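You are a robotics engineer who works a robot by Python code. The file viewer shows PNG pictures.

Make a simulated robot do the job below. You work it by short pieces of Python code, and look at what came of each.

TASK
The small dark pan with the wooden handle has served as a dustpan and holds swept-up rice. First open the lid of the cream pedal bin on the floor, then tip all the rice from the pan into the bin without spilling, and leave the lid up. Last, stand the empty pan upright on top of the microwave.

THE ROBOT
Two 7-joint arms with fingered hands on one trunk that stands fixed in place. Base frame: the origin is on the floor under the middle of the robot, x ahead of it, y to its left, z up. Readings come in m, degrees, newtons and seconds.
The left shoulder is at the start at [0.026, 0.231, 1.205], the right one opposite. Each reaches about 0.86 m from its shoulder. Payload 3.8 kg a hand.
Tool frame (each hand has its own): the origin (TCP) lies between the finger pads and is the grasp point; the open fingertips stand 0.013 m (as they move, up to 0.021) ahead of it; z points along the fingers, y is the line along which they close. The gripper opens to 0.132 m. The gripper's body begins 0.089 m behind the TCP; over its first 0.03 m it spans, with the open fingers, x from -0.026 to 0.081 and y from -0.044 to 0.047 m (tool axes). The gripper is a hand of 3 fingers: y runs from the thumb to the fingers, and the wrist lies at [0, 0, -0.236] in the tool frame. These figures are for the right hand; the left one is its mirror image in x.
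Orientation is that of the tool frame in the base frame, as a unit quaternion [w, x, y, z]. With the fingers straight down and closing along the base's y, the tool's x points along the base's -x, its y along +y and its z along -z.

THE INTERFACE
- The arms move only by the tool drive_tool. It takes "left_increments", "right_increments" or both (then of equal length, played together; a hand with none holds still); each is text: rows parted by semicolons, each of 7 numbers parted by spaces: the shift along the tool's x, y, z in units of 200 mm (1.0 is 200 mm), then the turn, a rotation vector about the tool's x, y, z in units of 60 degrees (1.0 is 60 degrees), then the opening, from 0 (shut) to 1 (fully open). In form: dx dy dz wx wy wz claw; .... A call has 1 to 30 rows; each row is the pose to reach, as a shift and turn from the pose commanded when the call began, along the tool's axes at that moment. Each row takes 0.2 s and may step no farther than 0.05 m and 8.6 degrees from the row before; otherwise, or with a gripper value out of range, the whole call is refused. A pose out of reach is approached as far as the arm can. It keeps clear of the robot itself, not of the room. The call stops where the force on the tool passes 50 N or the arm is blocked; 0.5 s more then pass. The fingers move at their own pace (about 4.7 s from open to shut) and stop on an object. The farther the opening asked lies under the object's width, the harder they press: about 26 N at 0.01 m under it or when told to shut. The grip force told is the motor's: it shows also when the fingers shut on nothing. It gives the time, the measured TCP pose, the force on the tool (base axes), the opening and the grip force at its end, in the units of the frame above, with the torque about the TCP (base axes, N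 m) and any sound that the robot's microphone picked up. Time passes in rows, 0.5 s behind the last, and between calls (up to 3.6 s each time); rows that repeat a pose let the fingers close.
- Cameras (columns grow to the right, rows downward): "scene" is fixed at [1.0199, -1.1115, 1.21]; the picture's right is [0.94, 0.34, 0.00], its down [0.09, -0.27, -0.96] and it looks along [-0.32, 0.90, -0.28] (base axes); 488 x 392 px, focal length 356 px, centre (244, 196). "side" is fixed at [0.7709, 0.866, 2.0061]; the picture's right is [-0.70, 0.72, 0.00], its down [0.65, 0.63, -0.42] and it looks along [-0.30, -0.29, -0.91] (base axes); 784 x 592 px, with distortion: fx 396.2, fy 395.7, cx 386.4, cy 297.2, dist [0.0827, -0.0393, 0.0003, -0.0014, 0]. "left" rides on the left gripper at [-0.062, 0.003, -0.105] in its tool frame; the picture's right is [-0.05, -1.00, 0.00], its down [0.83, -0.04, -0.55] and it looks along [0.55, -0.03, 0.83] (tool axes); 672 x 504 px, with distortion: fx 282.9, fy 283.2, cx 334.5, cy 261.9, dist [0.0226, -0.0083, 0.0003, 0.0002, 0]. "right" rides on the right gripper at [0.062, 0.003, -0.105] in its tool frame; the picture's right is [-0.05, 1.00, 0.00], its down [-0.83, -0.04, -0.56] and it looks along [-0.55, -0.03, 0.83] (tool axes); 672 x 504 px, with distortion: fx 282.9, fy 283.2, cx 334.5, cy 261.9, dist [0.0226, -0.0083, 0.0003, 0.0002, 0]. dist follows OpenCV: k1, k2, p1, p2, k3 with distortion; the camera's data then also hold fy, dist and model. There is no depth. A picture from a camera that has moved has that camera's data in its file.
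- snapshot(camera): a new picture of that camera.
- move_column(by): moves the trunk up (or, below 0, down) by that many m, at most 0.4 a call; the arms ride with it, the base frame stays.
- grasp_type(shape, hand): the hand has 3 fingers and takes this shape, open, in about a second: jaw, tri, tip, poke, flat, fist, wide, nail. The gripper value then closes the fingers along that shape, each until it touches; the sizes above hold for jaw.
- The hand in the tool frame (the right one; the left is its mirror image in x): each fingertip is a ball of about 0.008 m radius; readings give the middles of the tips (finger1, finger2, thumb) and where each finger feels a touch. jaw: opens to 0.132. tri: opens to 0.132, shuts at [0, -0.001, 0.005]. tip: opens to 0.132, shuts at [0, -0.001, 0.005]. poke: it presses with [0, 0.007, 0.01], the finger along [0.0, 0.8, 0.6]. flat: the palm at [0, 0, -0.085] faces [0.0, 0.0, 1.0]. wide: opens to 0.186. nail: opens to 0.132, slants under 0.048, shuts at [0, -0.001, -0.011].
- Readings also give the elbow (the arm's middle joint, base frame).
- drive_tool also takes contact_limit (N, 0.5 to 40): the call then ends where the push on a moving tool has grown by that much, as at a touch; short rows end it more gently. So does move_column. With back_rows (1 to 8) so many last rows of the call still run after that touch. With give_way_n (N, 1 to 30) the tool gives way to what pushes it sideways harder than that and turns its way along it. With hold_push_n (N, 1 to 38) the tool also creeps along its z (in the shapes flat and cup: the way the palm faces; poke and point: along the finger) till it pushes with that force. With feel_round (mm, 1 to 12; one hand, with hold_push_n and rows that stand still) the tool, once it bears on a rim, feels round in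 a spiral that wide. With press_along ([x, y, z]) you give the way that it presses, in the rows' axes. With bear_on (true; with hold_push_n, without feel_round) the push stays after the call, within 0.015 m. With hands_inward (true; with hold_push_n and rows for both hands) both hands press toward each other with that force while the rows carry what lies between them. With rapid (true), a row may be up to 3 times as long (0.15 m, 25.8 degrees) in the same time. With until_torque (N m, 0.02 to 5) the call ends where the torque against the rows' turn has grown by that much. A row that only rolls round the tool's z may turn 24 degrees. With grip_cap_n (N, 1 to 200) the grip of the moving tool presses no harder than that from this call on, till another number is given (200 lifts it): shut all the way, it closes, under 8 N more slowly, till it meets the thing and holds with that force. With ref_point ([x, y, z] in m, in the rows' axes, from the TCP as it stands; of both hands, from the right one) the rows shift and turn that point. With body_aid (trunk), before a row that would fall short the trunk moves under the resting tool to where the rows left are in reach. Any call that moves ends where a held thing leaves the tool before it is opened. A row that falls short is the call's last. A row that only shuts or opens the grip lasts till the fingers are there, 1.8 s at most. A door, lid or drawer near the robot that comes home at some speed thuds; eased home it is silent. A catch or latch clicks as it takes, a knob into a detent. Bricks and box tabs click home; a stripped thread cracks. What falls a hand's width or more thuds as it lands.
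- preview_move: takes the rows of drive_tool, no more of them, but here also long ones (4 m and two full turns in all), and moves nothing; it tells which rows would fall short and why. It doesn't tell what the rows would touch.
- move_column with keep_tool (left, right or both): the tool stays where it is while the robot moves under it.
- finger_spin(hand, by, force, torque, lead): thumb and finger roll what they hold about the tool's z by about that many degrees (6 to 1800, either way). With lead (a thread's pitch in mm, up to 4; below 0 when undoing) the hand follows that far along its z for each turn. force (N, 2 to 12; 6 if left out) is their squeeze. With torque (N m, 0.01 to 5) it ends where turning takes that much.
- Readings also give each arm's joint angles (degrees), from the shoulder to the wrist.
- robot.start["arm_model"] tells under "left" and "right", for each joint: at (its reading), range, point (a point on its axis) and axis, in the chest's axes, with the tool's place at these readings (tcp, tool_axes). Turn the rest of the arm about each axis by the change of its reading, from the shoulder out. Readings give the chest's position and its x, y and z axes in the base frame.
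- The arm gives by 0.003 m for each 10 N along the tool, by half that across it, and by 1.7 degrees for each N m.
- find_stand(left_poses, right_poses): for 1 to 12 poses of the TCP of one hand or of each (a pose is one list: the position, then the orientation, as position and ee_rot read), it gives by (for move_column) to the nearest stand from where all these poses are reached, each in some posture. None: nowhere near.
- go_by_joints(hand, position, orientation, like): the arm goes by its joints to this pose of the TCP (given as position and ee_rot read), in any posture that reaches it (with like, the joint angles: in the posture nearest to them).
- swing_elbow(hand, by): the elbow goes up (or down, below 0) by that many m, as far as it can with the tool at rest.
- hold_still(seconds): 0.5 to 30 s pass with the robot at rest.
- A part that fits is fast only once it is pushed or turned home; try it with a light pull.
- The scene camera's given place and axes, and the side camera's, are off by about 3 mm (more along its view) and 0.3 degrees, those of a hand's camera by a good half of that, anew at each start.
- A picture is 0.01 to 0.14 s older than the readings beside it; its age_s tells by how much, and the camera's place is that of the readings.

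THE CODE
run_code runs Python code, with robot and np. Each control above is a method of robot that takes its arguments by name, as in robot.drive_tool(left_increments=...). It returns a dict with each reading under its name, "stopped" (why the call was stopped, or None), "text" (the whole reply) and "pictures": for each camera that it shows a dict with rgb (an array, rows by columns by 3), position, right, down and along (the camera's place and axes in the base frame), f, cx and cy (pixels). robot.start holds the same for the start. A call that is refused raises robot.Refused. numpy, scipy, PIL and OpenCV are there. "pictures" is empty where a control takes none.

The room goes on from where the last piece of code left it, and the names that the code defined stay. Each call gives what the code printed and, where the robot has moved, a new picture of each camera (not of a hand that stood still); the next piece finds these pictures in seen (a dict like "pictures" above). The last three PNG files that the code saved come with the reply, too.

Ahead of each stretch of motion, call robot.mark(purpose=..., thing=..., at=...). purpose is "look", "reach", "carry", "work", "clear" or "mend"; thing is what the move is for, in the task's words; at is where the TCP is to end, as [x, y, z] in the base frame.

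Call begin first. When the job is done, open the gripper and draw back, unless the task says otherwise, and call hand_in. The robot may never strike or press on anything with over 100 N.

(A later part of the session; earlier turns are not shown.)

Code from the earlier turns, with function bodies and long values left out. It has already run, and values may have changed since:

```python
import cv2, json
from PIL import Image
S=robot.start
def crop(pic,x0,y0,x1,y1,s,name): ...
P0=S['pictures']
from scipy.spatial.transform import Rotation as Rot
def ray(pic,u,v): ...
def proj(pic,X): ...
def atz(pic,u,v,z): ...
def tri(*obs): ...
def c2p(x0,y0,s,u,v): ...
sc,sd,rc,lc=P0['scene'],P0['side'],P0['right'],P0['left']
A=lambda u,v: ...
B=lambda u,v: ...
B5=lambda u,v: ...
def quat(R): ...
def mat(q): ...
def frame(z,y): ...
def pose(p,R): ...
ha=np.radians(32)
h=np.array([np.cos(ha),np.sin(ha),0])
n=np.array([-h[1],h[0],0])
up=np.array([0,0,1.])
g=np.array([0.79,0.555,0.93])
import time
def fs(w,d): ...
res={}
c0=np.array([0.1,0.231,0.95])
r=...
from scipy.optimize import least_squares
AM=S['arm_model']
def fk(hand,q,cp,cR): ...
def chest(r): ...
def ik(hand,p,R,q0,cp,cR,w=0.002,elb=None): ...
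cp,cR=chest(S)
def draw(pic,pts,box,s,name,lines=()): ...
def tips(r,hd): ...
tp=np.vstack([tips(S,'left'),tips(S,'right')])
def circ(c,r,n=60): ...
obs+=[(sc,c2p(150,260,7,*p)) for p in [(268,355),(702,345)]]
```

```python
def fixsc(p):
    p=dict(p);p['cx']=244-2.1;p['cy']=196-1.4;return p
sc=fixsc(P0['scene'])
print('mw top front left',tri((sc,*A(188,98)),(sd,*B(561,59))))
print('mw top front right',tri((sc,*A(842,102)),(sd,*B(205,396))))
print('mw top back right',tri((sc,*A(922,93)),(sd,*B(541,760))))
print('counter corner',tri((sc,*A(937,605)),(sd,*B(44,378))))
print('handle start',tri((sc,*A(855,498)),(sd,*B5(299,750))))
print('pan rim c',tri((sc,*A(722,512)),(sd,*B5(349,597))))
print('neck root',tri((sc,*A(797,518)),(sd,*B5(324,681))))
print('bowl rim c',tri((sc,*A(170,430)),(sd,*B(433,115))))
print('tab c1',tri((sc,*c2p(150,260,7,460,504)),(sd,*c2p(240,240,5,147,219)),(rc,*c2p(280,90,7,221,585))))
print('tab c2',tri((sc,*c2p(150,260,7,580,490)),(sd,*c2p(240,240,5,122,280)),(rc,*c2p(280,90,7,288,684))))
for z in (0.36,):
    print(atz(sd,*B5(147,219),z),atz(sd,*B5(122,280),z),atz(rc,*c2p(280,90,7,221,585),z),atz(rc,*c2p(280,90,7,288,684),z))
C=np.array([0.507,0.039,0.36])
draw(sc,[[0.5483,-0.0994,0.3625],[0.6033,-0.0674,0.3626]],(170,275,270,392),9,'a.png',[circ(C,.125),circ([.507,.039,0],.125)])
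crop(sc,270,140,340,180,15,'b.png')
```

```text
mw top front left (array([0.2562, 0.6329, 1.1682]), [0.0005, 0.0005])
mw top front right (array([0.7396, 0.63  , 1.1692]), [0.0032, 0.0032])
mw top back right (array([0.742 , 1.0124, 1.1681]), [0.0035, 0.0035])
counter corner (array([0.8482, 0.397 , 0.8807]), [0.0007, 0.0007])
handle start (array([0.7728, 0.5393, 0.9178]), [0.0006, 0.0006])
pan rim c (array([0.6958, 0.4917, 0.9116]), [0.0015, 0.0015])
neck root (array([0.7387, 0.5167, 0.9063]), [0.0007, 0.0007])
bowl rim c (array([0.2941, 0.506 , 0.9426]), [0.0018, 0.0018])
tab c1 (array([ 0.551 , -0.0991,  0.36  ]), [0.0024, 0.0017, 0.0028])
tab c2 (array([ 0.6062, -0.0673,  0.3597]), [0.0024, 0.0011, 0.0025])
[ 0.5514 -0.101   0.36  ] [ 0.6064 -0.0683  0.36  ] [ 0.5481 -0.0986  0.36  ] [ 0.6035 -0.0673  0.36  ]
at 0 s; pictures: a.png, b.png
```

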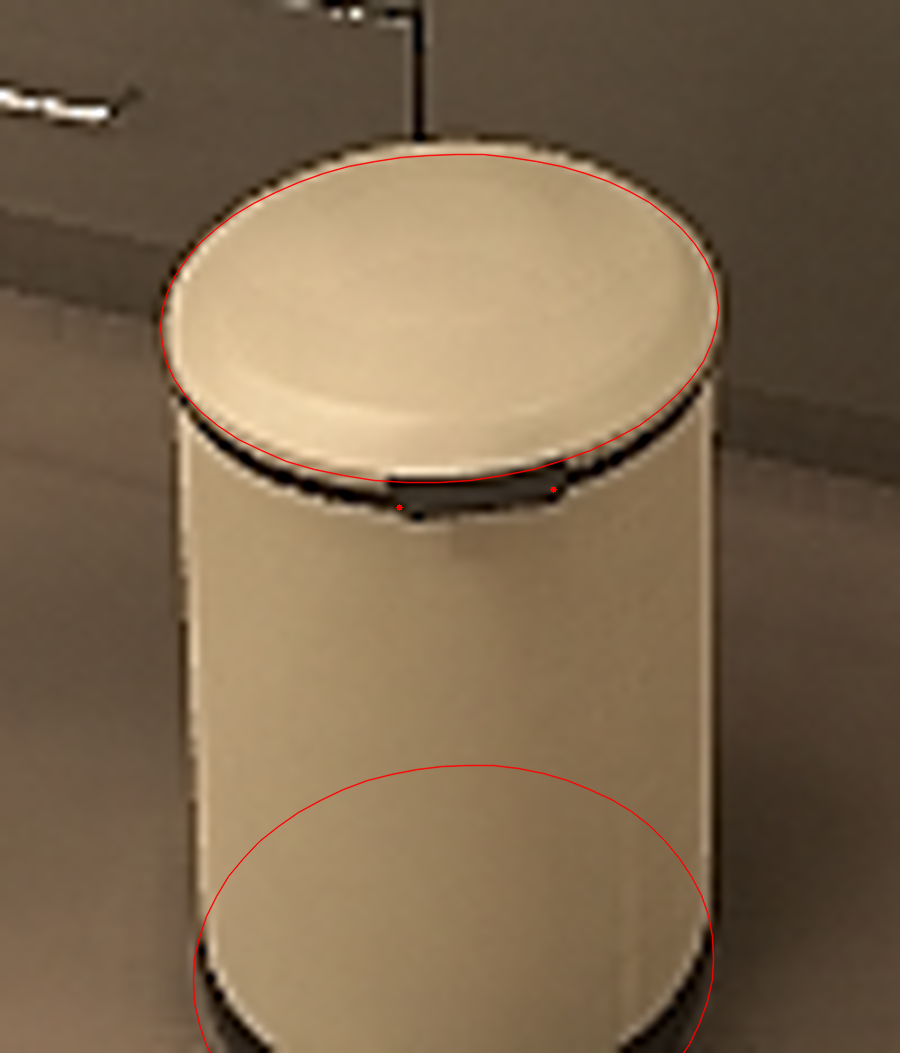

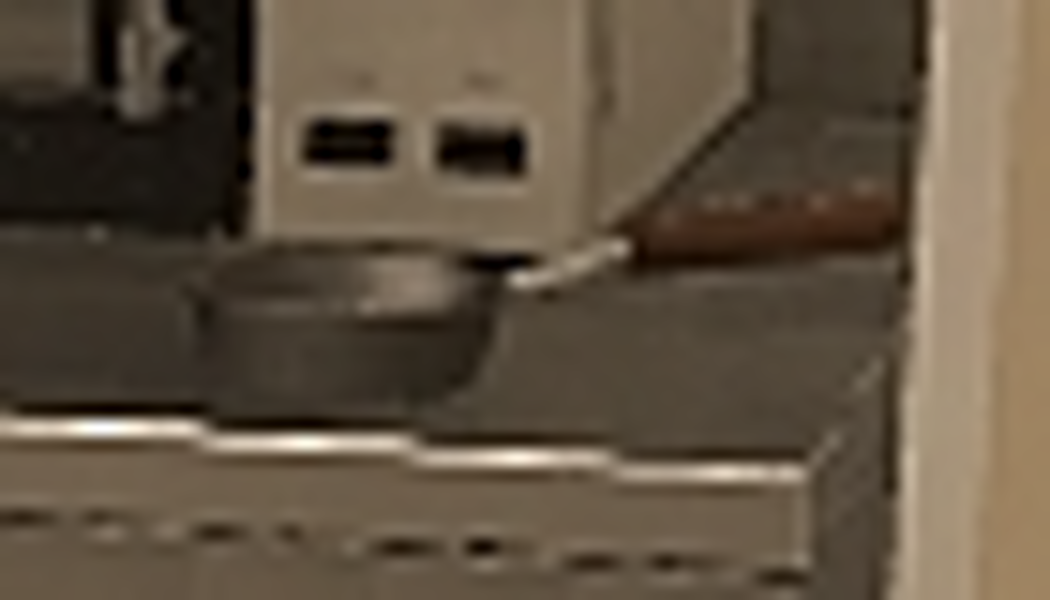

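```python
from scipy.spatial.transform import Slerp, RotationSpline
from scipy.interpolate import CubicSpline, PchipInterpolator
def azel(az,el):
    az,el=np.radians([az,el]);return np.array([np.cos(el)*np.cos(az),np.cos(el)*np.sin(az),np.sin(el)])
CMD={hd:(np.array(S[hd+'_position']),mat(S[hd+'_ee_rot'])) for hd in('left','right')}
GR={'left':1.0,'right':1.0}
last=S
def ease(n,ramp=0.25):
    t=(np.arange(n)+.5)/n;v=np.minimum(1,np.minimum(t,1-t)/ramp);s=np.cumsum(v);return s/s[-1]
def path(hd,wps,n,grip=None,start=None,ramp=0.25):
    p0,R0=start or CMD[hd]
    P=np.array([p0]+[w[0] for w in wps]);Rs=Rot.from_matrix([R0]+[w[1] for w in wps])
    d=np.sqrt(np.linalg.norm(np.diff(P,axis=0),axis=1)**2+(0.3*(Rs[:-1].inv()*Rs[1:]).magnitude())**2)+1e-6
    u=np.r_[0,np.cumsum(d)];u/=u[-1];s=np.clip(ease(n,ramp),0,1)
    Ps=PchipInterpolator(u,P)(s);Rr=Slerp(u,Rs)(s).as_matrix()
    g=GR[hd] if grip is None else grip
    return [(Ps[i],Rr[i],g) for i in range(n)]
def rows(hd,pl):
    p0,R0=CMD[hd];out=[]
    for p,R,g in pl:
        d=R0.T@(p-p0)/0.2;w=np.degrees(Rot.from_matrix(R0.T@R).as_rotvec())/60
        out.append(' '.join('%.5f'%a for a in [*d,*w,g]))
    return '; '.join(out)
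def steps(hd,pl):
    P=np.array([CMD[hd][0]]+[a[0] for a in pl]);Rs=Rot.from_matrix([CMD[hd][1]]+[a[1] for a in pl])
    return np.linalg.norm(np.diff(P,axis=0),axis=1).max().round(4),np.degrees((Rs[:-1].inv()*Rs[1:]).magnitude()).max().round(2)
def sync(r,hands=('left','right')):
    for hd in hands: CMD[hd]=(np.array(r[hd+'_position']),mat(r[hd+'_ee_rot']))
def drive(left=None,right=None,**kw):
    global last
    a={}
    if left:a['left_increments']=rows('left',left)
    if right:a['right_increments']=rows('right',right)
    r=robot.drive_tool(**a,**kw);last=r
    for hd,pl in(('left',left),('right',right)):
        if pl:
            GR[hd]=pl[-1][2]
            e=np.array(r[hd+'_position'])-pl[-1][0];er=np.degrees(Rot.from_matrix(mat(r[hd+'_ee_rot'])@pl[-1][1].T).as_rotvec())
            print(hd,'err',e,er.round(2))
            if r['stopped'] or np.linalg.norm(e)>0.008: sync(r,(hd,))
            else: CMD[hd]=(pl[-1][0],pl[-1][1])
    print(r['text']);return r
def prev(left=None,right=None):
    a={}
    if left:a['left_increments']=rows('left',left);print('L',steps('left',left))
    if right:a['right_increments']=rows('right',right);print('R',steps('right',right))
    r=robot.preview_move(**a);print(r['text']);return r
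def chest_at(by,pitch):
    sx=np.interp(-by,[0,.1,.2,.3,.4,.467],[.026,.075,.10,.125,.14,.15])
    R=Rot.from_euler('y',pitch,degrees=True).as_matrix()
    return np.array([sx,0,1.205+by])-R@np.array([.0237,0,.0386]),R
def sim(hd,pl,q,cp,cR,every=1):
    q=np.array(q,float)
    for i,a in enumerate(pl):
        q,e,er,pts=ik(hd,a[0],a[1],q,cp,cR)
        if i%every==0 or i==len(pl)-1: print(i,q.round(0),'e %.3f %.1f'%(e,er),'elb',pts[3].round(3),'wr',pts[5].round(3))
    return q
Zr=azel(80,-25);Rr0=frame(Zr,up)
Rl0=frame(azel(25,-40),azel(115,0))
BY=-0.35
pR=np.array([0.565,-0.165,0.43-BY]);pL=np.array([0.64,0.34,1.07-BY])
pl_r=path('right',[(pR,Rr0)],16,grip=0.45);pl_l=path('left',[(pL,Rl0)],16,grip=0.45)
r=prev(pl_l,pl_r);print(r.keys())
ql=sim('left',pl_l,S['left_joint angles'],cp,cR,3);qr=sim('right',pl_r,S['right_joint angles'],cp,cR,3)
for by,pt in((-.1,20),(-.2,28),(-.35,38)):
    c=chest_at(by,pt)
    ql=sim('left',[(pL+by*up,Rl0)],ql,*c);qr=sim('right',[(pR+by*up,Rr0)],qr,*c)
```

```text
L (np.float64(0.0369), np.float64(4.63))
R (np.float64(0.0517), np.float64(5.46))
every row is in reach
left fingertips at the last pose, as now bent (base frame): [[0.619, 0.413, 1.425], [0.605, 0.406, 1.407], [0.674, 0.274, 1.417]]
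right fingertips at the last pose, as now bent (base frame): [[0.561, -0.129, 0.845], [0.584, -0.133, 0.845], [0.561, -0.194, 0.711]]
dict_keys(['stopped', 'text', 'every row is in reach', 'left fingertips at the last pose, as now bent (base frame)', 'right fingertips at the last pose, as now bent (base frame)', 'pictures'])
0 [170.  79. -99. 103. -30. 115. -24.] e 0.000 0.0 elb [0.108 0.439 1.44 ] wr [0.225 0.208 1.589]
3 [ 168.   78. -101.   97.  -43.  114.  -30.] e 0.000 0.0 elb [0.118 0.433 1.441] wr [0.259 0.22  1.597]
6 [ 163.   74. -104.   87.  -60.  108.  -38.] e 0.000 0.0 elb [0.14  0.419 1.443] wr [0.316 0.237 1.601]
9 [ 158.   69. -107.   76.  -74.   97.  -43.] e 0.000 0.0 elb [0.168 0.399 1.443] wr [0.379 0.25  1.595]
12 [ 151.   62. -109.   62.  -84.   85.  -45.] e 0.000 0.0 elb [0.207 0.368 1.437] wr [0.447 0.26  1.58 ]
15 [ 148.   58. -110.   54.  -87.   79.  -45.] e 0.000 0.0 elb [0.227 0.351 1.431] wr [0.476 0.263 1.572]
0 [ 145.   45.  -74.   85.  137. -107.   -8.] e 0.000 0.0 elb [ 0.247 -0.275  1.439] wr [ 0.306 -0.003  1.548]
3 [133.  57. -75. 102. 130. -89.  -9.] e 0.000 0.0 elb [ 0.268 -0.351  1.389] wr [ 0.342 -0.071  1.46 ]
6 [110.  71. -78. 115. 118. -63. -20.] e 0.000 0.0 elb [ 0.264 -0.441  1.296] wr [ 0.399 -0.175  1.304]
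9 [ 83.  72. -77. 106. 121. -42. -48.] e 0.000 0.0 elb [ 0.252 -0.48   1.195] wr [ 0.455 -0.27   1.131]
12 [ 57.  56. -62.  73. 140. -49. -90.] e 0.000 0.0 elb [ 0.248 -0.453  1.058] wr [ 0.507 -0.349  0.952]
15 [  55.   44.  -57.   48.  145.  -61. -105.] e 0.000 0.0 elb [ 0.261 -0.404  1.011] wr [ 0.528 -0.376  0.88 ]
0 [ 162.   68. -109.   69.  -92.   85.  -39.] e 0.000 0.0 elb [0.244 0.39  1.331] wr [0.476 0.263 1.472]
0 [  55.   53.  -53.   65.  145.  -53. -103.] e 0.000 0.0 elb [ 0.269 -0.446  0.912] wr [ 0.528 -0.376  0.78 ]
0 [ 170.   73. -104.   76.  -96.   90.  -36.] e 0.000 0.0 elb [0.263 0.409 1.221] wr [0.476 0.263 1.372]
0 [  58.   58.  -51.   72.  144.  -50. -102.] e 0.000 0.0 elb [ 0.274 -0.461  0.814] wr [ 0.528 -0.376  0.68 ]
0 [ 170.   78.  -83.   83. -106.  103.  -35.] e 0.000 0.0 elb [0.311 0.431 1.037] wr [0.476 0.263 1.222]
0 [  61.   63.  -47.   79.  143.  -47. -102.] e 0.000 0.0 elb [ 0.282 -0.476  0.667] wr [ 0.528 -0.376  0.53 ]
at 0 s; pictures: scene, side
```

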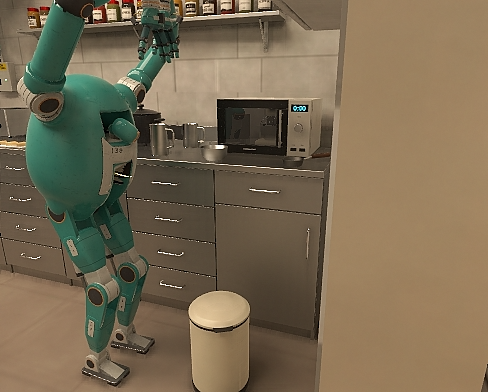

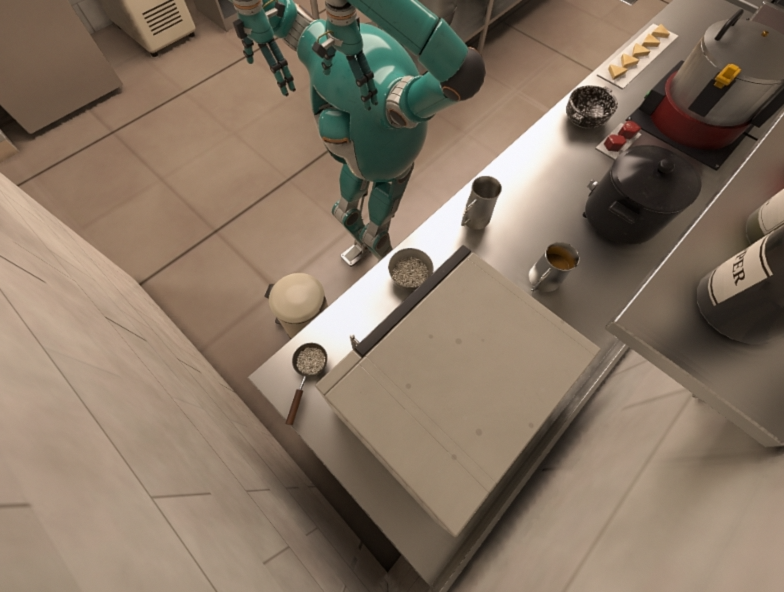

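```python
BY=-0.33
pR=np.array([0.562,-0.165,0.43-BY]);pL=np.array([0.74,0.365,1.045])
pl_r=path('right',[(pR,Rr0)],19,grip=0.45);pl_l=path('left',[(pL,Rl0)],19,grip=0.45)
r=prev(pl_l,pl_r)
ql=sim('left',pl_l,S['left_joint angles'],cp,cR,6);qr=sim('right',pl_r,S['right_joint angles'],cp,cR,6)
for by,pt in((-.1,20),(-.2,28),(-.33,38)):
    c=chest_at(by,pt)
    ql=sim('left',[(pL,Rl0)],ql,*c);qr=sim('right',[(pR+by*up,Rr0)],qr,*c)
if r['text'].startswith('every row'):
    robot.mark(purpose='reach',thing='lid of the cream pedal bin',at=[0.562,-0.165,0.43])
    r=drive(pl_l,pl_r)
```

```text
L (np.float64(0.0436), np.float64(3.89))
R (np.float64(0.0446), np.float64(4.6))
every row is in reach
left fingertips at the last pose, as now bent (base frame): [[0.719, 0.437, 1.05], [0.705, 0.43, 1.032], [0.774, 0.298, 1.042]]
right fingertips at the last pose, as now bent (base frame): [[0.558, -0.129, 0.825], [0.581, -0.133, 0.825], [0.558, -0.194, 0.691]]
0 [169.  79. -98. 103. -30. 115. -23.] e 0.000 0.0 elb [0.11  0.44  1.438] wr [0.225 0.208 1.586]
6 [ 155.   83. -105.  110.  -61.   96.  -30.] e 0.000 0.0 elb [0.143 0.462 1.401] wr [0.327 0.239 1.479]
12 [ 132.   73. -116.   97.  -96.   63.  -20.] e 0.000 0.0 elb [0.23  0.437 1.357] wr [0.475 0.272 1.311]
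18 [ 115.   57. -117.   71. -112.   46.   -9.] e 0.000 0.0 elb [0.308 0.385 1.289] wr [0.576 0.288 1.197]
0 [ 145.   44.  -74.   85.  137. -107.   -8.] e 0.000 0.0 elb [ 0.247 -0.274  1.44 ] wr [ 0.305 -0.002  1.549]
6 [118.  66. -77. 114. 121. -72. -14.] e 0.000 0.0 elb [ 0.269 -0.415  1.328] wr [ 0.378 -0.137  1.357]
12 [ 72.  68. -73.  98. 127. -40. -63.] e 0.000 0.0 elb [ 0.249 -0.48   1.145] wr [ 0.47  -0.297  1.058]
18 [  54.   41.  -56.   43.  145.  -63. -108.] e 0.000 0.0 elb [ 0.262 -0.392  1.001] wr [ 0.525 -0.376  0.86 ]
0 [ 134.   70. -114.   82. -110.   58.  -15.] e 0.000 0.0 elb [0.309 0.419 1.234] wr [0.576 0.288 1.197]
0 [  54.   51.  -53.   62.  144.  -54. -105.] e 0.000 0.0 elb [ 0.268 -0.437  0.901] wr [ 0.525 -0.376  0.76 ]
0 [ 150.   74. -108.   80. -105.   69.  -26.] e 0.000 0.0 elb [0.312 0.424 1.158] wr [0.576 0.288 1.197]
0 [  57.   56.  -50.   68.  144.  -51. -104.] e 0.000 0.0 elb [ 0.273 -0.452  0.802] wr [ 0.525 -0.376  0.66 ]
0 [ 169.   71. -102.   66. -101.   82.  -41.] e 0.000 0.0 elb [0.334 0.4   1.061] wr [0.576 0.288 1.197]
0 [  61.   61.  -47.   75.  143.  -48. -104.] e 0.000 0.0 elb [ 0.279 -0.467  0.674] wr [ 0.525 -0.376  0.53 ]
left err [-0.0023 -0.0005 -0.001 ] [-0.09 -0.05 -0.2 ]
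right err [ 0.0006 -0.0011  0.001 ] [ 0.07 -0.15 -0.02]
time_s: 4.3
left_position: [0.7377, 0.3645, 1.044]
left_ee_rot: [0.413, -0.195, 0.885, 0.09]
left_ft_force: [0.3, -0.8, 0.7]
left_ft_torque: [0.0, 0.0, -0.01]
left_grip_width: 0.0591
left_finger_force: 0.0
left_shape: jaw
left_fingertips: [[-0.0122, 0.0371, 0.0067], [0.0116, 0.0369, 0.0063], [0.0002, -0.0395, 0.0045]]
left_joint angles: [109.1, 59.3, -106.8, 71.4, -116.9, 50.7, -11.5]
left_elbow: [0.3076, 0.4008, 1.2711]
right_position: [0.5626, -0.1661, 0.761]
right_ee_rot: [0.048, 0.073, 0.84, 0.536]
right_ft_force: [1.1, -0.1, -0.4]
right_ft_torque: [0.01, 0.0, -0.01]
right_grip_width: 0.0594
right_finger_force: 0.0
right_shape: jaw
right_fingertips: [[0.0124, 0.0383, 0.0051], [-0.0118, 0.0382, 0.0046], [-0.0002, -0.0399, 0.0033]]
right_joint angles: [53.0, 39.9, -50.3, 42.6, 139.5, -64.2, -106.6]
right_elbow: [0.2585, -0.3887, 0.9949]
left joints allow a turn about the tool's z of: [170.0, -220.0]
right joints allow a turn about the tool's z of: [280.0, -70.0]
trunk travel left (down, up): [-0.467, 0.015]
chest position: [-0.0046, 0.0006, 1.1711]
chest axes: [[0.9812, 0.0, -0.1928], [0.0, 1.0, 0.0001], [0.1928, -0.0001, 0.9812]]
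at 4 s; pictures: scene, right, left, side
```

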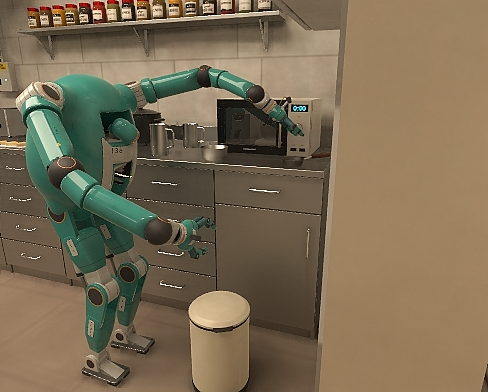

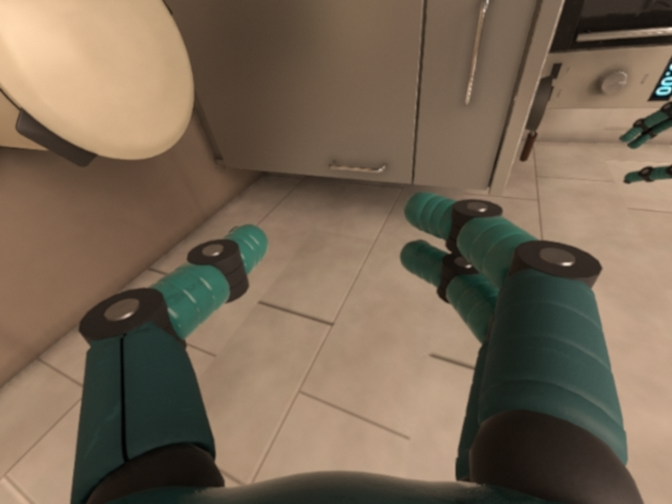

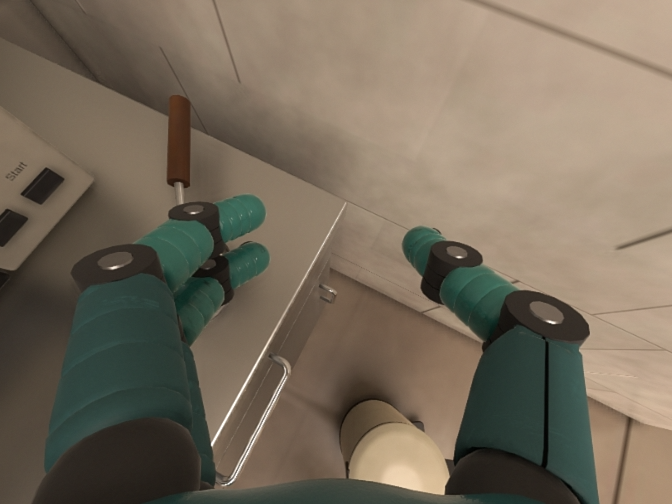

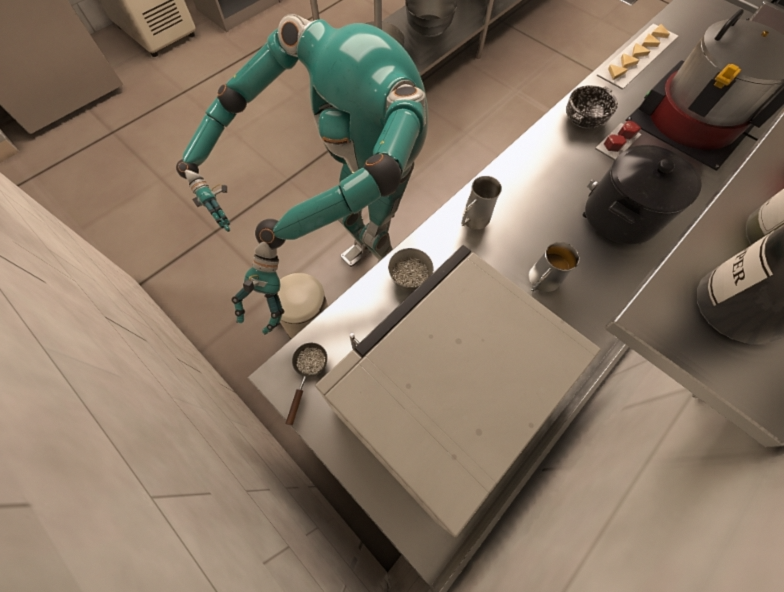

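```python
P1=dict(seen);r1=last
r=robot.move_column(by=-0.33,keep_tool='left');last=r;print(r['text']);sync(r)
```

```text
time_s: 10.2
left_position: [0.7391, 0.3644, 1.0449]
left_ee_rot: [0.413, -0.195, 0.885, 0.09]
left_ft_force: [1.1, 0.8, 0.4]
left_ft_torque: [-0.01, -0.02, 0.01]
left_grip_width: 0.0591
left_finger_force: 0.0
left_shape: jaw
left_fingertips: [[-0.0122, 0.0371, 0.0067], [0.0116, 0.0369, 0.0063], [0.0002, -0.0395, 0.0045]]
left_joint angles: [169.3, 70.3, -89.3, 63.1, -108.5, 89.3, -44.6]
left_elbow: [0.353, 0.3976, 1.0269]
right_position: [0.5635, -0.1651, 0.432]
right_ee_rot: [0.047, 0.073, 0.841, 0.534]
right_ft_force: [0.6, -0.7, 0.3]
right_ft_torque: [0.01, 0.0, -0.01]
right_grip_width: 0.0594
right_finger_force: 0.0
right_shape: jaw
right_fingertips: [[0.0124, 0.0383, 0.0051], [-0.0118, 0.0382, 0.0046], [-0.0002, -0.0399, 0.0033]]
right_joint angles: [51.2, 41.6, -4.0, 80.3, 101.7, -70.1, -83.4]
right_elbow: [0.2303, -0.4123, 0.5681]
trunk travel left (down, up): [-0.137, 0.345]
chest position: [0.0942, 0.0005, 0.8396]
chest axes: [[0.741, 0.0, -0.6715], [0.0, 1.0, 0.0], [0.6715, 0.0, 0.741]]
at 10 s; pictures: scene, right, side
```

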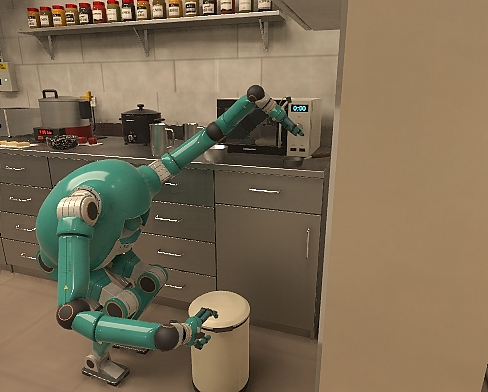

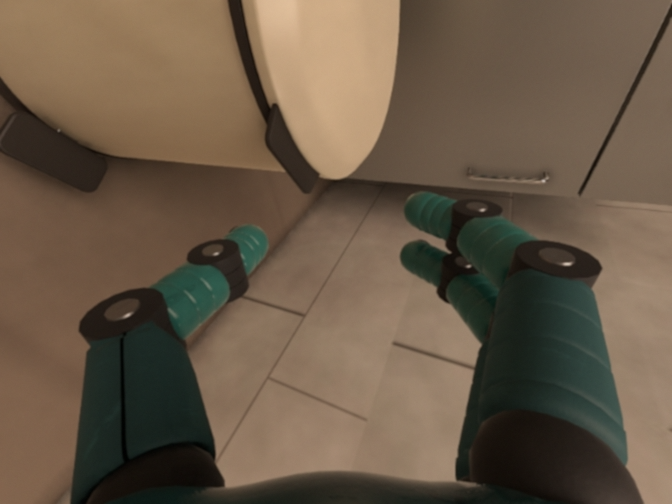

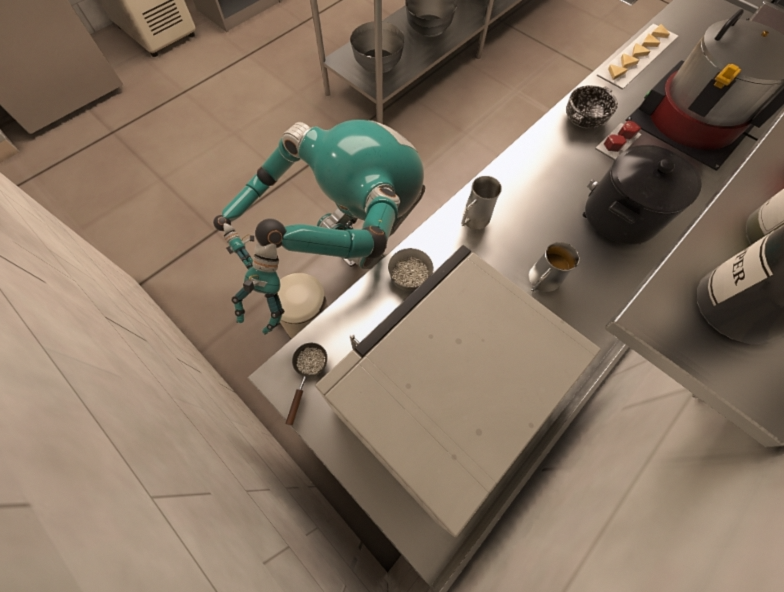

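```python
P2=dict(seen);r2=last
T=[[0.5505,-0.0995,0.36],[0.6055,-0.0677,0.36]]
draw(P2['right'],np.vstack([T,tips(r2,'right')]),(200,60,380,280),5,'a.png',[circ(C,.125)])
draw(P1['right'],T,(0,60,140,190),7,'b.png',[circ(C,.125)])
```

```text
at 10 s; pictures: a.png, b.png
```

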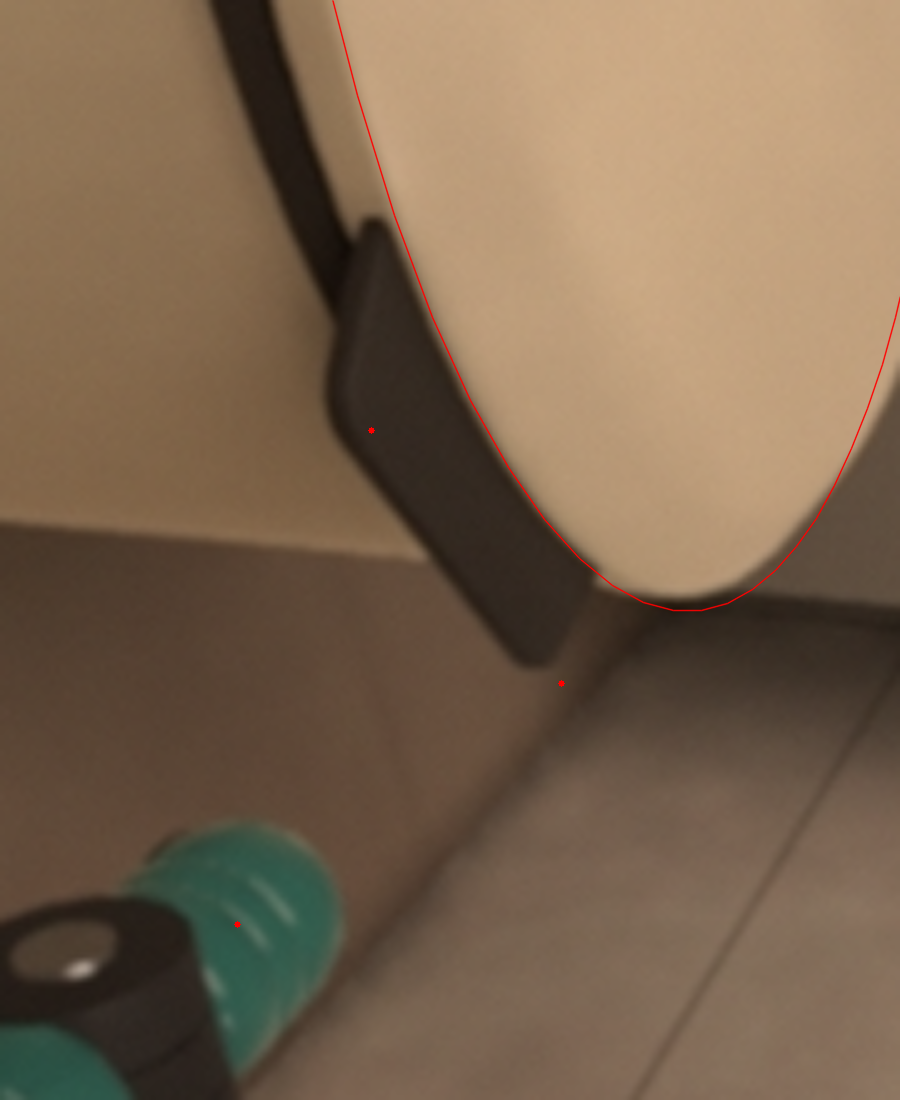

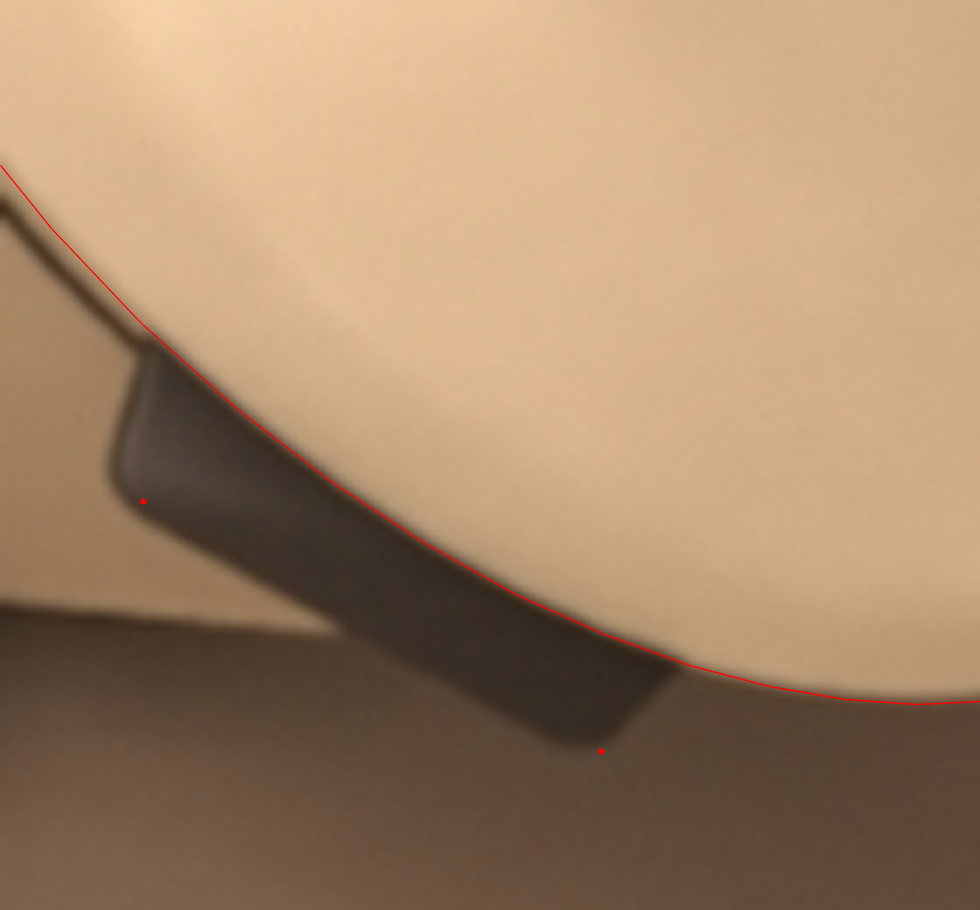

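```python
a2=lambda u,v:(P2['right'],*c2p(200,60,5,u,v))
a1=lambda u,v:(P1['right'],*c2p(0,60,7,u,v))
print('outer near',tri(a2(345,415),a1(122,488)))
print('outer far',tri(a2(542,665),a1(588,746)))
print('inner near',tri(a2(380,218),a1(155,342)))
print('inner far',tri(a2(600,570),a1(680,668)))
for z in (0.352,0.356,0.360):
    Q=[atz(*a1(*p),z)[:2] for p in [(155,342),(400,527),(680,668),(900,697)]]
    Q2=[atz(*a2(*p),z)[:2] for p in [(385,220),(460,400),(600,570),(680,597)]]
    print(z,np.linalg.norm(np.array(Q)-[.506,.039],axis=1),np.linalg.norm(np.array(Q2)-[.506,.039],axis=1))
# body radius from its outline
for o in (a2(100,530),a2(400,558),a1(20,605),a1(300,632)):
    p,d=ray(*o);nn=np.cross(d,up);nn/=np.linalg.norm(nn);print('body r',abs((np.array([.506,.039,0])-p)@nn))
# band heights
def oncyl(o,rad):
    p,d=ray(*o);c=p[:2]-[.506,.039];aa=d[:2]@d[:2];bb=2*c@d[:2];cc=c@c-rad**2
    return p+d*(-bb-np.sqrt(bb*bb-4*aa*cc))/2/aa
print('band low',oncyl(a2(240,100),.121),'lid low',oncyl(a2(296,100),.1245))
# finger joints in the tool frame
pic=P2['right'];Rt=mat(r2['right_ee_rot']);pt=np.array(r2['right_position'])
for nm,uv,x in(('th dip',(213,249),.0095),('th pip',(122,310),.011),('f dip',(477,207),.0215),('f pip',(559,257),.023)):
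    p,d=ray(pic,*uv);p=Rt.T@(p-pt);d=Rt.T@d;print(nm,p+d*(x-p[0])/d[0])
pic=P0['right'];Rt=mat(S['right_ee_rot']);pt=np.array(S['right_position'])
for nm,uv,x in(('th dip',(140,254),.0095),('th pip',(121,311),.011),('f dip',(542,208),.0215),('f pip',(574,260),.023)):
    p,d=ray(pic,*uv);p=Rt.T@(p-pt);d=Rt.T@d;print('open',nm,p+d*(x-p[0])/d[0])
```

```text
outer near (array([ 0.5488, -0.0994,  0.3565]), [0.0, 0.0])
outer far (array([ 0.6042, -0.0667,  0.3558]), [0.0009, 0.0009])
inner near (array([ 0.532 , -0.0824,  0.3565]), [0.0012, 0.0012])
inner far (array([ 0.598 , -0.0456,  0.3576]), [0.0015, 0.0015])
0.352 [0.1231 0.1232 0.1258 0.1251] [0.1172 0.1189 0.1214 0.1246]
0.356 [0.1245 0.1242 0.1262 0.1248] [0.1222 0.123  0.1228 0.1237]
0.36 [0.1258 0.1253 0.1267 0.1246] [0.1272 0.1273 0.1248 0.1234]
body r 0.12094225699825374
body r 0.12090532704463784
body r 0.12290566686137532
body r 0.12311617517167751
band low [ 0.5176 -0.0814  0.3391] lid low [ 0.5172 -0.085   0.3505]
th dip [ 0.0095 -0.0453 -0.0161]
th pip [ 0.011  -0.0576 -0.0492]
f dip [ 0.0215  0.0476 -0.0174]
f pip [ 0.023   0.052  -0.0508]
open th dip [ 0.0095 -0.0698 -0.0183]
open th pip [ 0.011  -0.0557 -0.05  ]
open f dip [ 0.0215  0.0653 -0.0219]
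open f pip [ 0.023   0.0534 -0.0526]
at 10 s; pictures: none, as the robot has not moved
```

```python
C=np.array([0.506,0.039,0.352]);r0=azel(-59.8,0);a0=azel(30.2,0)
H=C-0.128*r0
TH=np.array([-0.0002,-0.0399,0.0033])
def lidpose(th,beta,phi,rad=0.134,off=-0.008,H=None):
    H=globals()['H'] if H is None else H
    t,b,f=np.radians([th,beta,phi])
    rr=r0*np.cos(t)+up*np.sin(t);m=up*np.cos(t)-r0*np.sin(t)
    z=np.cos(b)*(-rr*np.cos(f)+a0*np.sin(f))-m*np.sin(b)
    R=frame(z,m);d=C-H
    tip=H+rr*(rad+d@r0)+m*(off+d@up)
    return tip-R@TH,R
pin=lidpose(0,15,32,off=-0.018)
ppre=(pin[0]-0.035*azel(88,0),pin[1])
pl=path('right',[ppre,pin],10,ramp=0.35)
arc=[(*lidpose(t,15-20*t/100,32-12*t/100),0.45) for t in np.arange(0,111,10)]
prev(right=pl+arc)
cp,cR=chest(last)
sim('right',pl+arc,last['right_joint angles'],cp,cR,3)
robot.mark(purpose='reach',thing='lid of the cream pedal bin',at=pin[0].round(3).tolist())
r=drive(right=pl);print(tips(r,'right'))
```

```text
R (np.float64(0.0468), np.float64(8.44))
every row is in reach
right fingertips at the last pose, as now bent (base frame): [[0.352, 0.277, 0.577], [0.37, 0.29, 0.584], [0.401, 0.22, 0.599]]
0 [ 52.  41.  -4.  79. 102. -70. -84.] e 0.000 0.0 elb [ 0.233 -0.412  0.568] wr [ 0.528 -0.376  0.529]
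3 [ 57.  36.  -6.  64. 104. -75. -97.] e 0.000 0.0 elb [ 0.258 -0.378  0.559] wr [ 0.545 -0.365  0.475]
6 [  65.   29.   -7.   49.  106.  -79. -108.] e 0.000 0.0 elb [ 0.293 -0.333  0.559] wr [ 0.565 -0.327  0.435]
9 [  65.   27.   -9.   50.  105.  -77. -106.] e 0.000 0.0 elb [ 0.293 -0.321  0.555] wr [ 0.566 -0.298  0.435]
12 [ 60.  36. -12.  89.  90. -70. -79.] e 0.000 0.0 elb [ 0.272 -0.371  0.563] wr [ 0.548 -0.258  0.582]
15 [ 74.  37. -25. 117.  63. -83. -45.] e 0.000 0.0 elb [ 0.341 -0.347  0.601] wr [ 0.485 -0.13   0.748]
18 [ 100.   17.  -47.  115.   48. -108.  -25.] e 0.000 0.0 elb [ 0.416 -0.193  0.668] wr [0.391 0.054 0.834]
21 [ 117.  -12.  -63.   80.   42. -115.  -22.] e 0.000 0.0 elb [ 0.364 -0.021  0.735] wr [0.288 0.257 0.813]
right err [ 0.0002 -0.0012 -0.0023] [ 0.14 -0.1  -0.15]
time_s: 12.5
left_position: [0.7393, 0.3645, 1.0444]
left_ee_rot: [0.413, -0.195, 0.885, 0.09]
left_ft_force: [-0.1, -0.2, 0.6]
left_ft_torque: [-0.04, 0.02, -0.01]
left_grip_width: 0.0591
left_finger_force: 0.0
left_shape: jaw
left_fingertips: [[-0.0122, 0.0371, 0.0067], [0.0116, 0.0369, 0.0063], [0.0002, -0.0395, 0.0045]]
left_joint angles: [169.2, 70.3, -89.3, 63.1, -108.5, 89.3, -44.6]
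left_elbow: [0.353, 0.3976, 1.0269]
right_position: [0.5736, -0.0709, 0.3711]
right_ee_rot: [0.011, 0.013, 0.793, 0.61]
right_ft_force: [0.2, -1.2, 0.0]
right_ft_torque: [-0.02, -0.01, -0.03]
right_grip_width: 0.0594
right_finger_force: 0.0
right_shape: jaw
right_fingertips: [[0.0124, 0.0383, 0.0051], [-0.0118, 0.0382, 0.0046], [-0.0002, -0.0399, 0.0033]]
right_joint angles: [64.7, 26.8, -7.8, 50.3, 104.3, -76.8, -106.2]
right_elbow: [0.2916, -0.322, 0.5553]
right joints allow a turn about the tool's z of: [290.0, -60.0]
trunk travel left (down, up): [-0.137, 0.345]
chest position: [0.0942, 0.0005, 0.8396]
chest axes: [[0.741, 0.0, -0.6715], [0.0, 1.0, 0.0], [0.6715, 0.0, 0.741]]
[[ 0.5617 -0.0557  0.4068]
 [ 0.5858 -0.0571  0.4069]
 [ 0.5736 -0.0779  0.3317]]
at 12 s; pictures: scene, right, side
```

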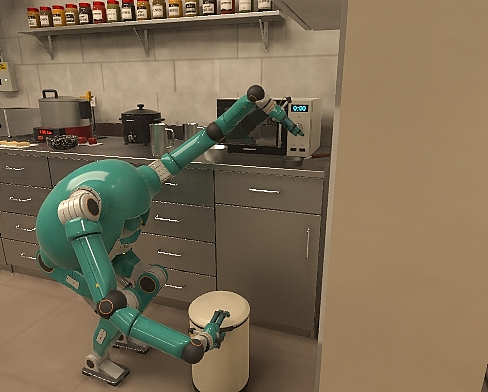

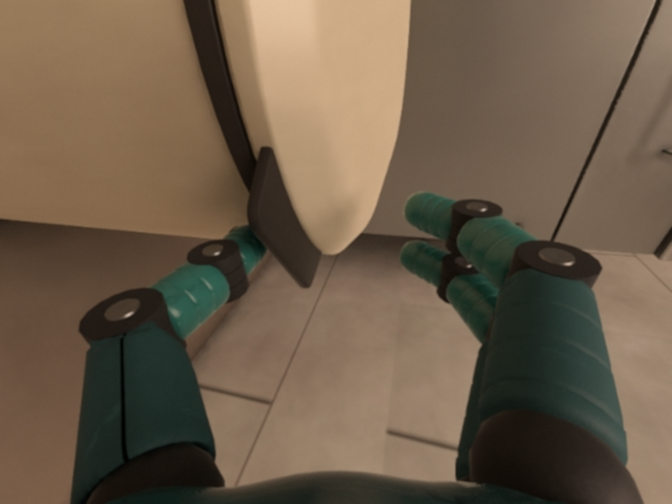

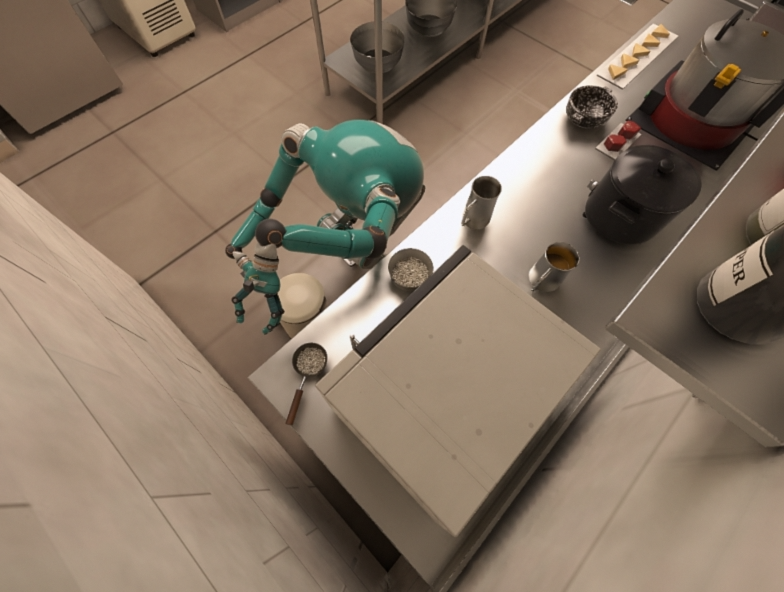

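```python
P3=dict(seen);r3=last
pl=[]
for s in ease(18,0.25):
    t=-2.2+62.2*s;k=max(t,0)/60
    pl.append((*lidpose(t,15-20*k+(-t if t<0 else 0)*-1,32-10*k,rad=0.134-0.003*k),0.45))
prev(right=pl)
robot.mark(purpose='work',thing='lid of the cream pedal bin',at=pl[-1][0].round(3).tolist())
r=drive(right=pl);print(tips(r,'right'))
```

```text
R (np.float64(0.0211), np.float64(3.45))
every row is in reach
right fingertips at the last pose, as now bent (base frame): [[0.465, 0.082, 0.61], [0.487, 0.089, 0.618], [0.51, 0.032, 0.571]]
right err [ 0.0001 -0.0007 -0.0008] [ 0.19  0.06 -0.08]
time_s: 16.5
left_position: [0.7396, 0.3638, 1.0437]
left_ee_rot: [0.413, -0.195, 0.885, 0.09]
left_ft_force: [0.4, -0.2, 0.4]
left_ft_torque: [0.01, 0.03, 0.03]
left_grip_width: 0.0591
left_finger_force: 0.2
left_shape: jaw
left_fingertips: [[-0.0122, 0.0371, 0.0067], [0.0116, 0.0369, 0.0063], [0.0002, -0.0395, 0.0045]]
left_joint angles: [169.2, 70.3, -89.3, 63.1, -108.5, 89.3, -44.6]
left_elbow: [0.353, 0.3976, 1.0269]
right_position: [0.4924, 0.0565, 0.5966]
right_ee_rot: [0.103, -0.203, 0.914, 0.335]
right_ft_force: [-0.2, 0.1, -0.9]
right_ft_torque: [-0.02, 0.02, 0.0]
right_grip_width: 0.0597
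right_finger_force: 0.1
right_shape: jaw
right_fingertips: [[0.0124, 0.0383, 0.0051], [-0.0118, 0.0382, 0.0046], [-0.0002, -0.0399, 0.0033]]
right_touch: [-, -, [-0.0003, -0.0318, 0.0042]]
right_joint angles: [81.9, 36.9, -30.6, 116.8, 67.5, -83.1, -42.2]
right_elbow: [0.3721, -0.3345, 0.6265]
right joints allow a turn about the tool's z of: [230.0, -140.0]
trunk travel left (down, up): [-0.137, 0.345]
chest position: [0.0942, 0.0005, 0.8395]
chest axes: [[0.741, 0.0, -0.6715], [0.0, 1.0, 0.0], [0.6715, 0.0, 0.741]]
[[0.4647 0.0826 0.6106]
 [0.4864 0.0895 0.6188]
 [0.5103 0.0311 0.5714]]
at 16 s; pictures: scene, right, side
```

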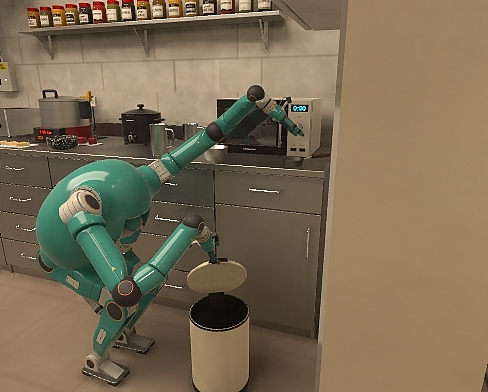

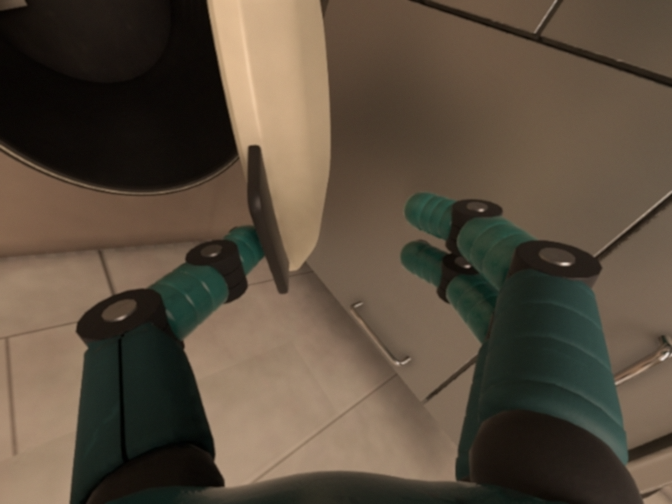

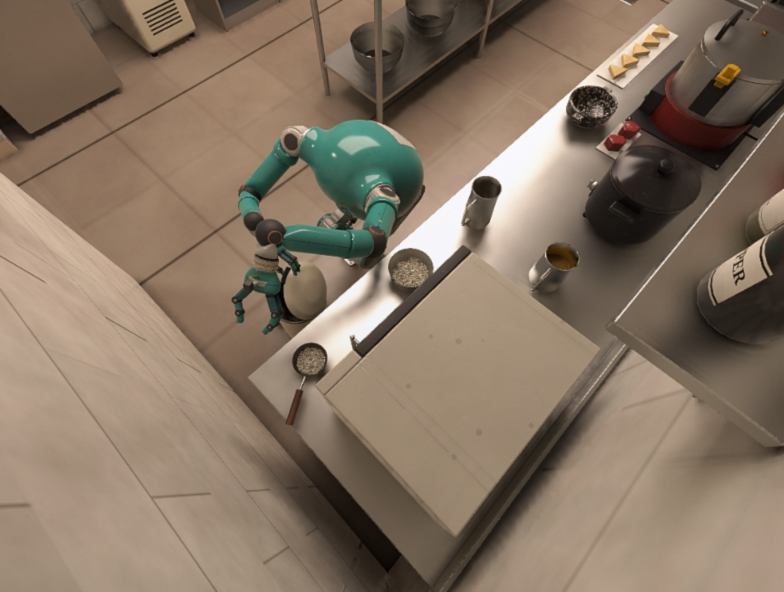

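```python
P4=dict(seen);r4=last
def lidpt(th,rad,a,off,Hh=None):
    Hh=H if Hh is None else Hh
    t=np.radians(th);rr=r0*np.cos(t)+up*np.sin(t);m=up*np.cos(t)-r0*np.sin(t);d=C-Hh
    return Hh+rr*(rad+d@r0)+m*(off+d@up)+a*a0
def lidlines(th,Hh=None):
    tab=np.array([lidpt(th,*x,Hh) for x in[(.118,-.035,.0045),(.141,-.035,.0045),(.141,.035,.0045),(.118,.035,.0045)]])
    ring=np.array([lidpt(th,.1245*np.cos(u),.1245*np.sin(u),-.0015,Hh) for u in np.linspace(0,2*np.pi,90)])
    return [tab,ring]
draw(P4['right'],tips(r4,'right'),(180,90,380,320),4,'a.png',lidlines(60))
draw(P3['right'],tips(r3,'right'),(180,90,380,320),4,'b.png',lidlines(0))
draw(fixsc(P4['scene']),tips(r4,'right'),(170,240,270,350),9,'c.png',lidlines(60)+[circ([.506,.039,.35],.121)])
```

```text
at 16 s; pictures: a.png, b.png, c.png
```

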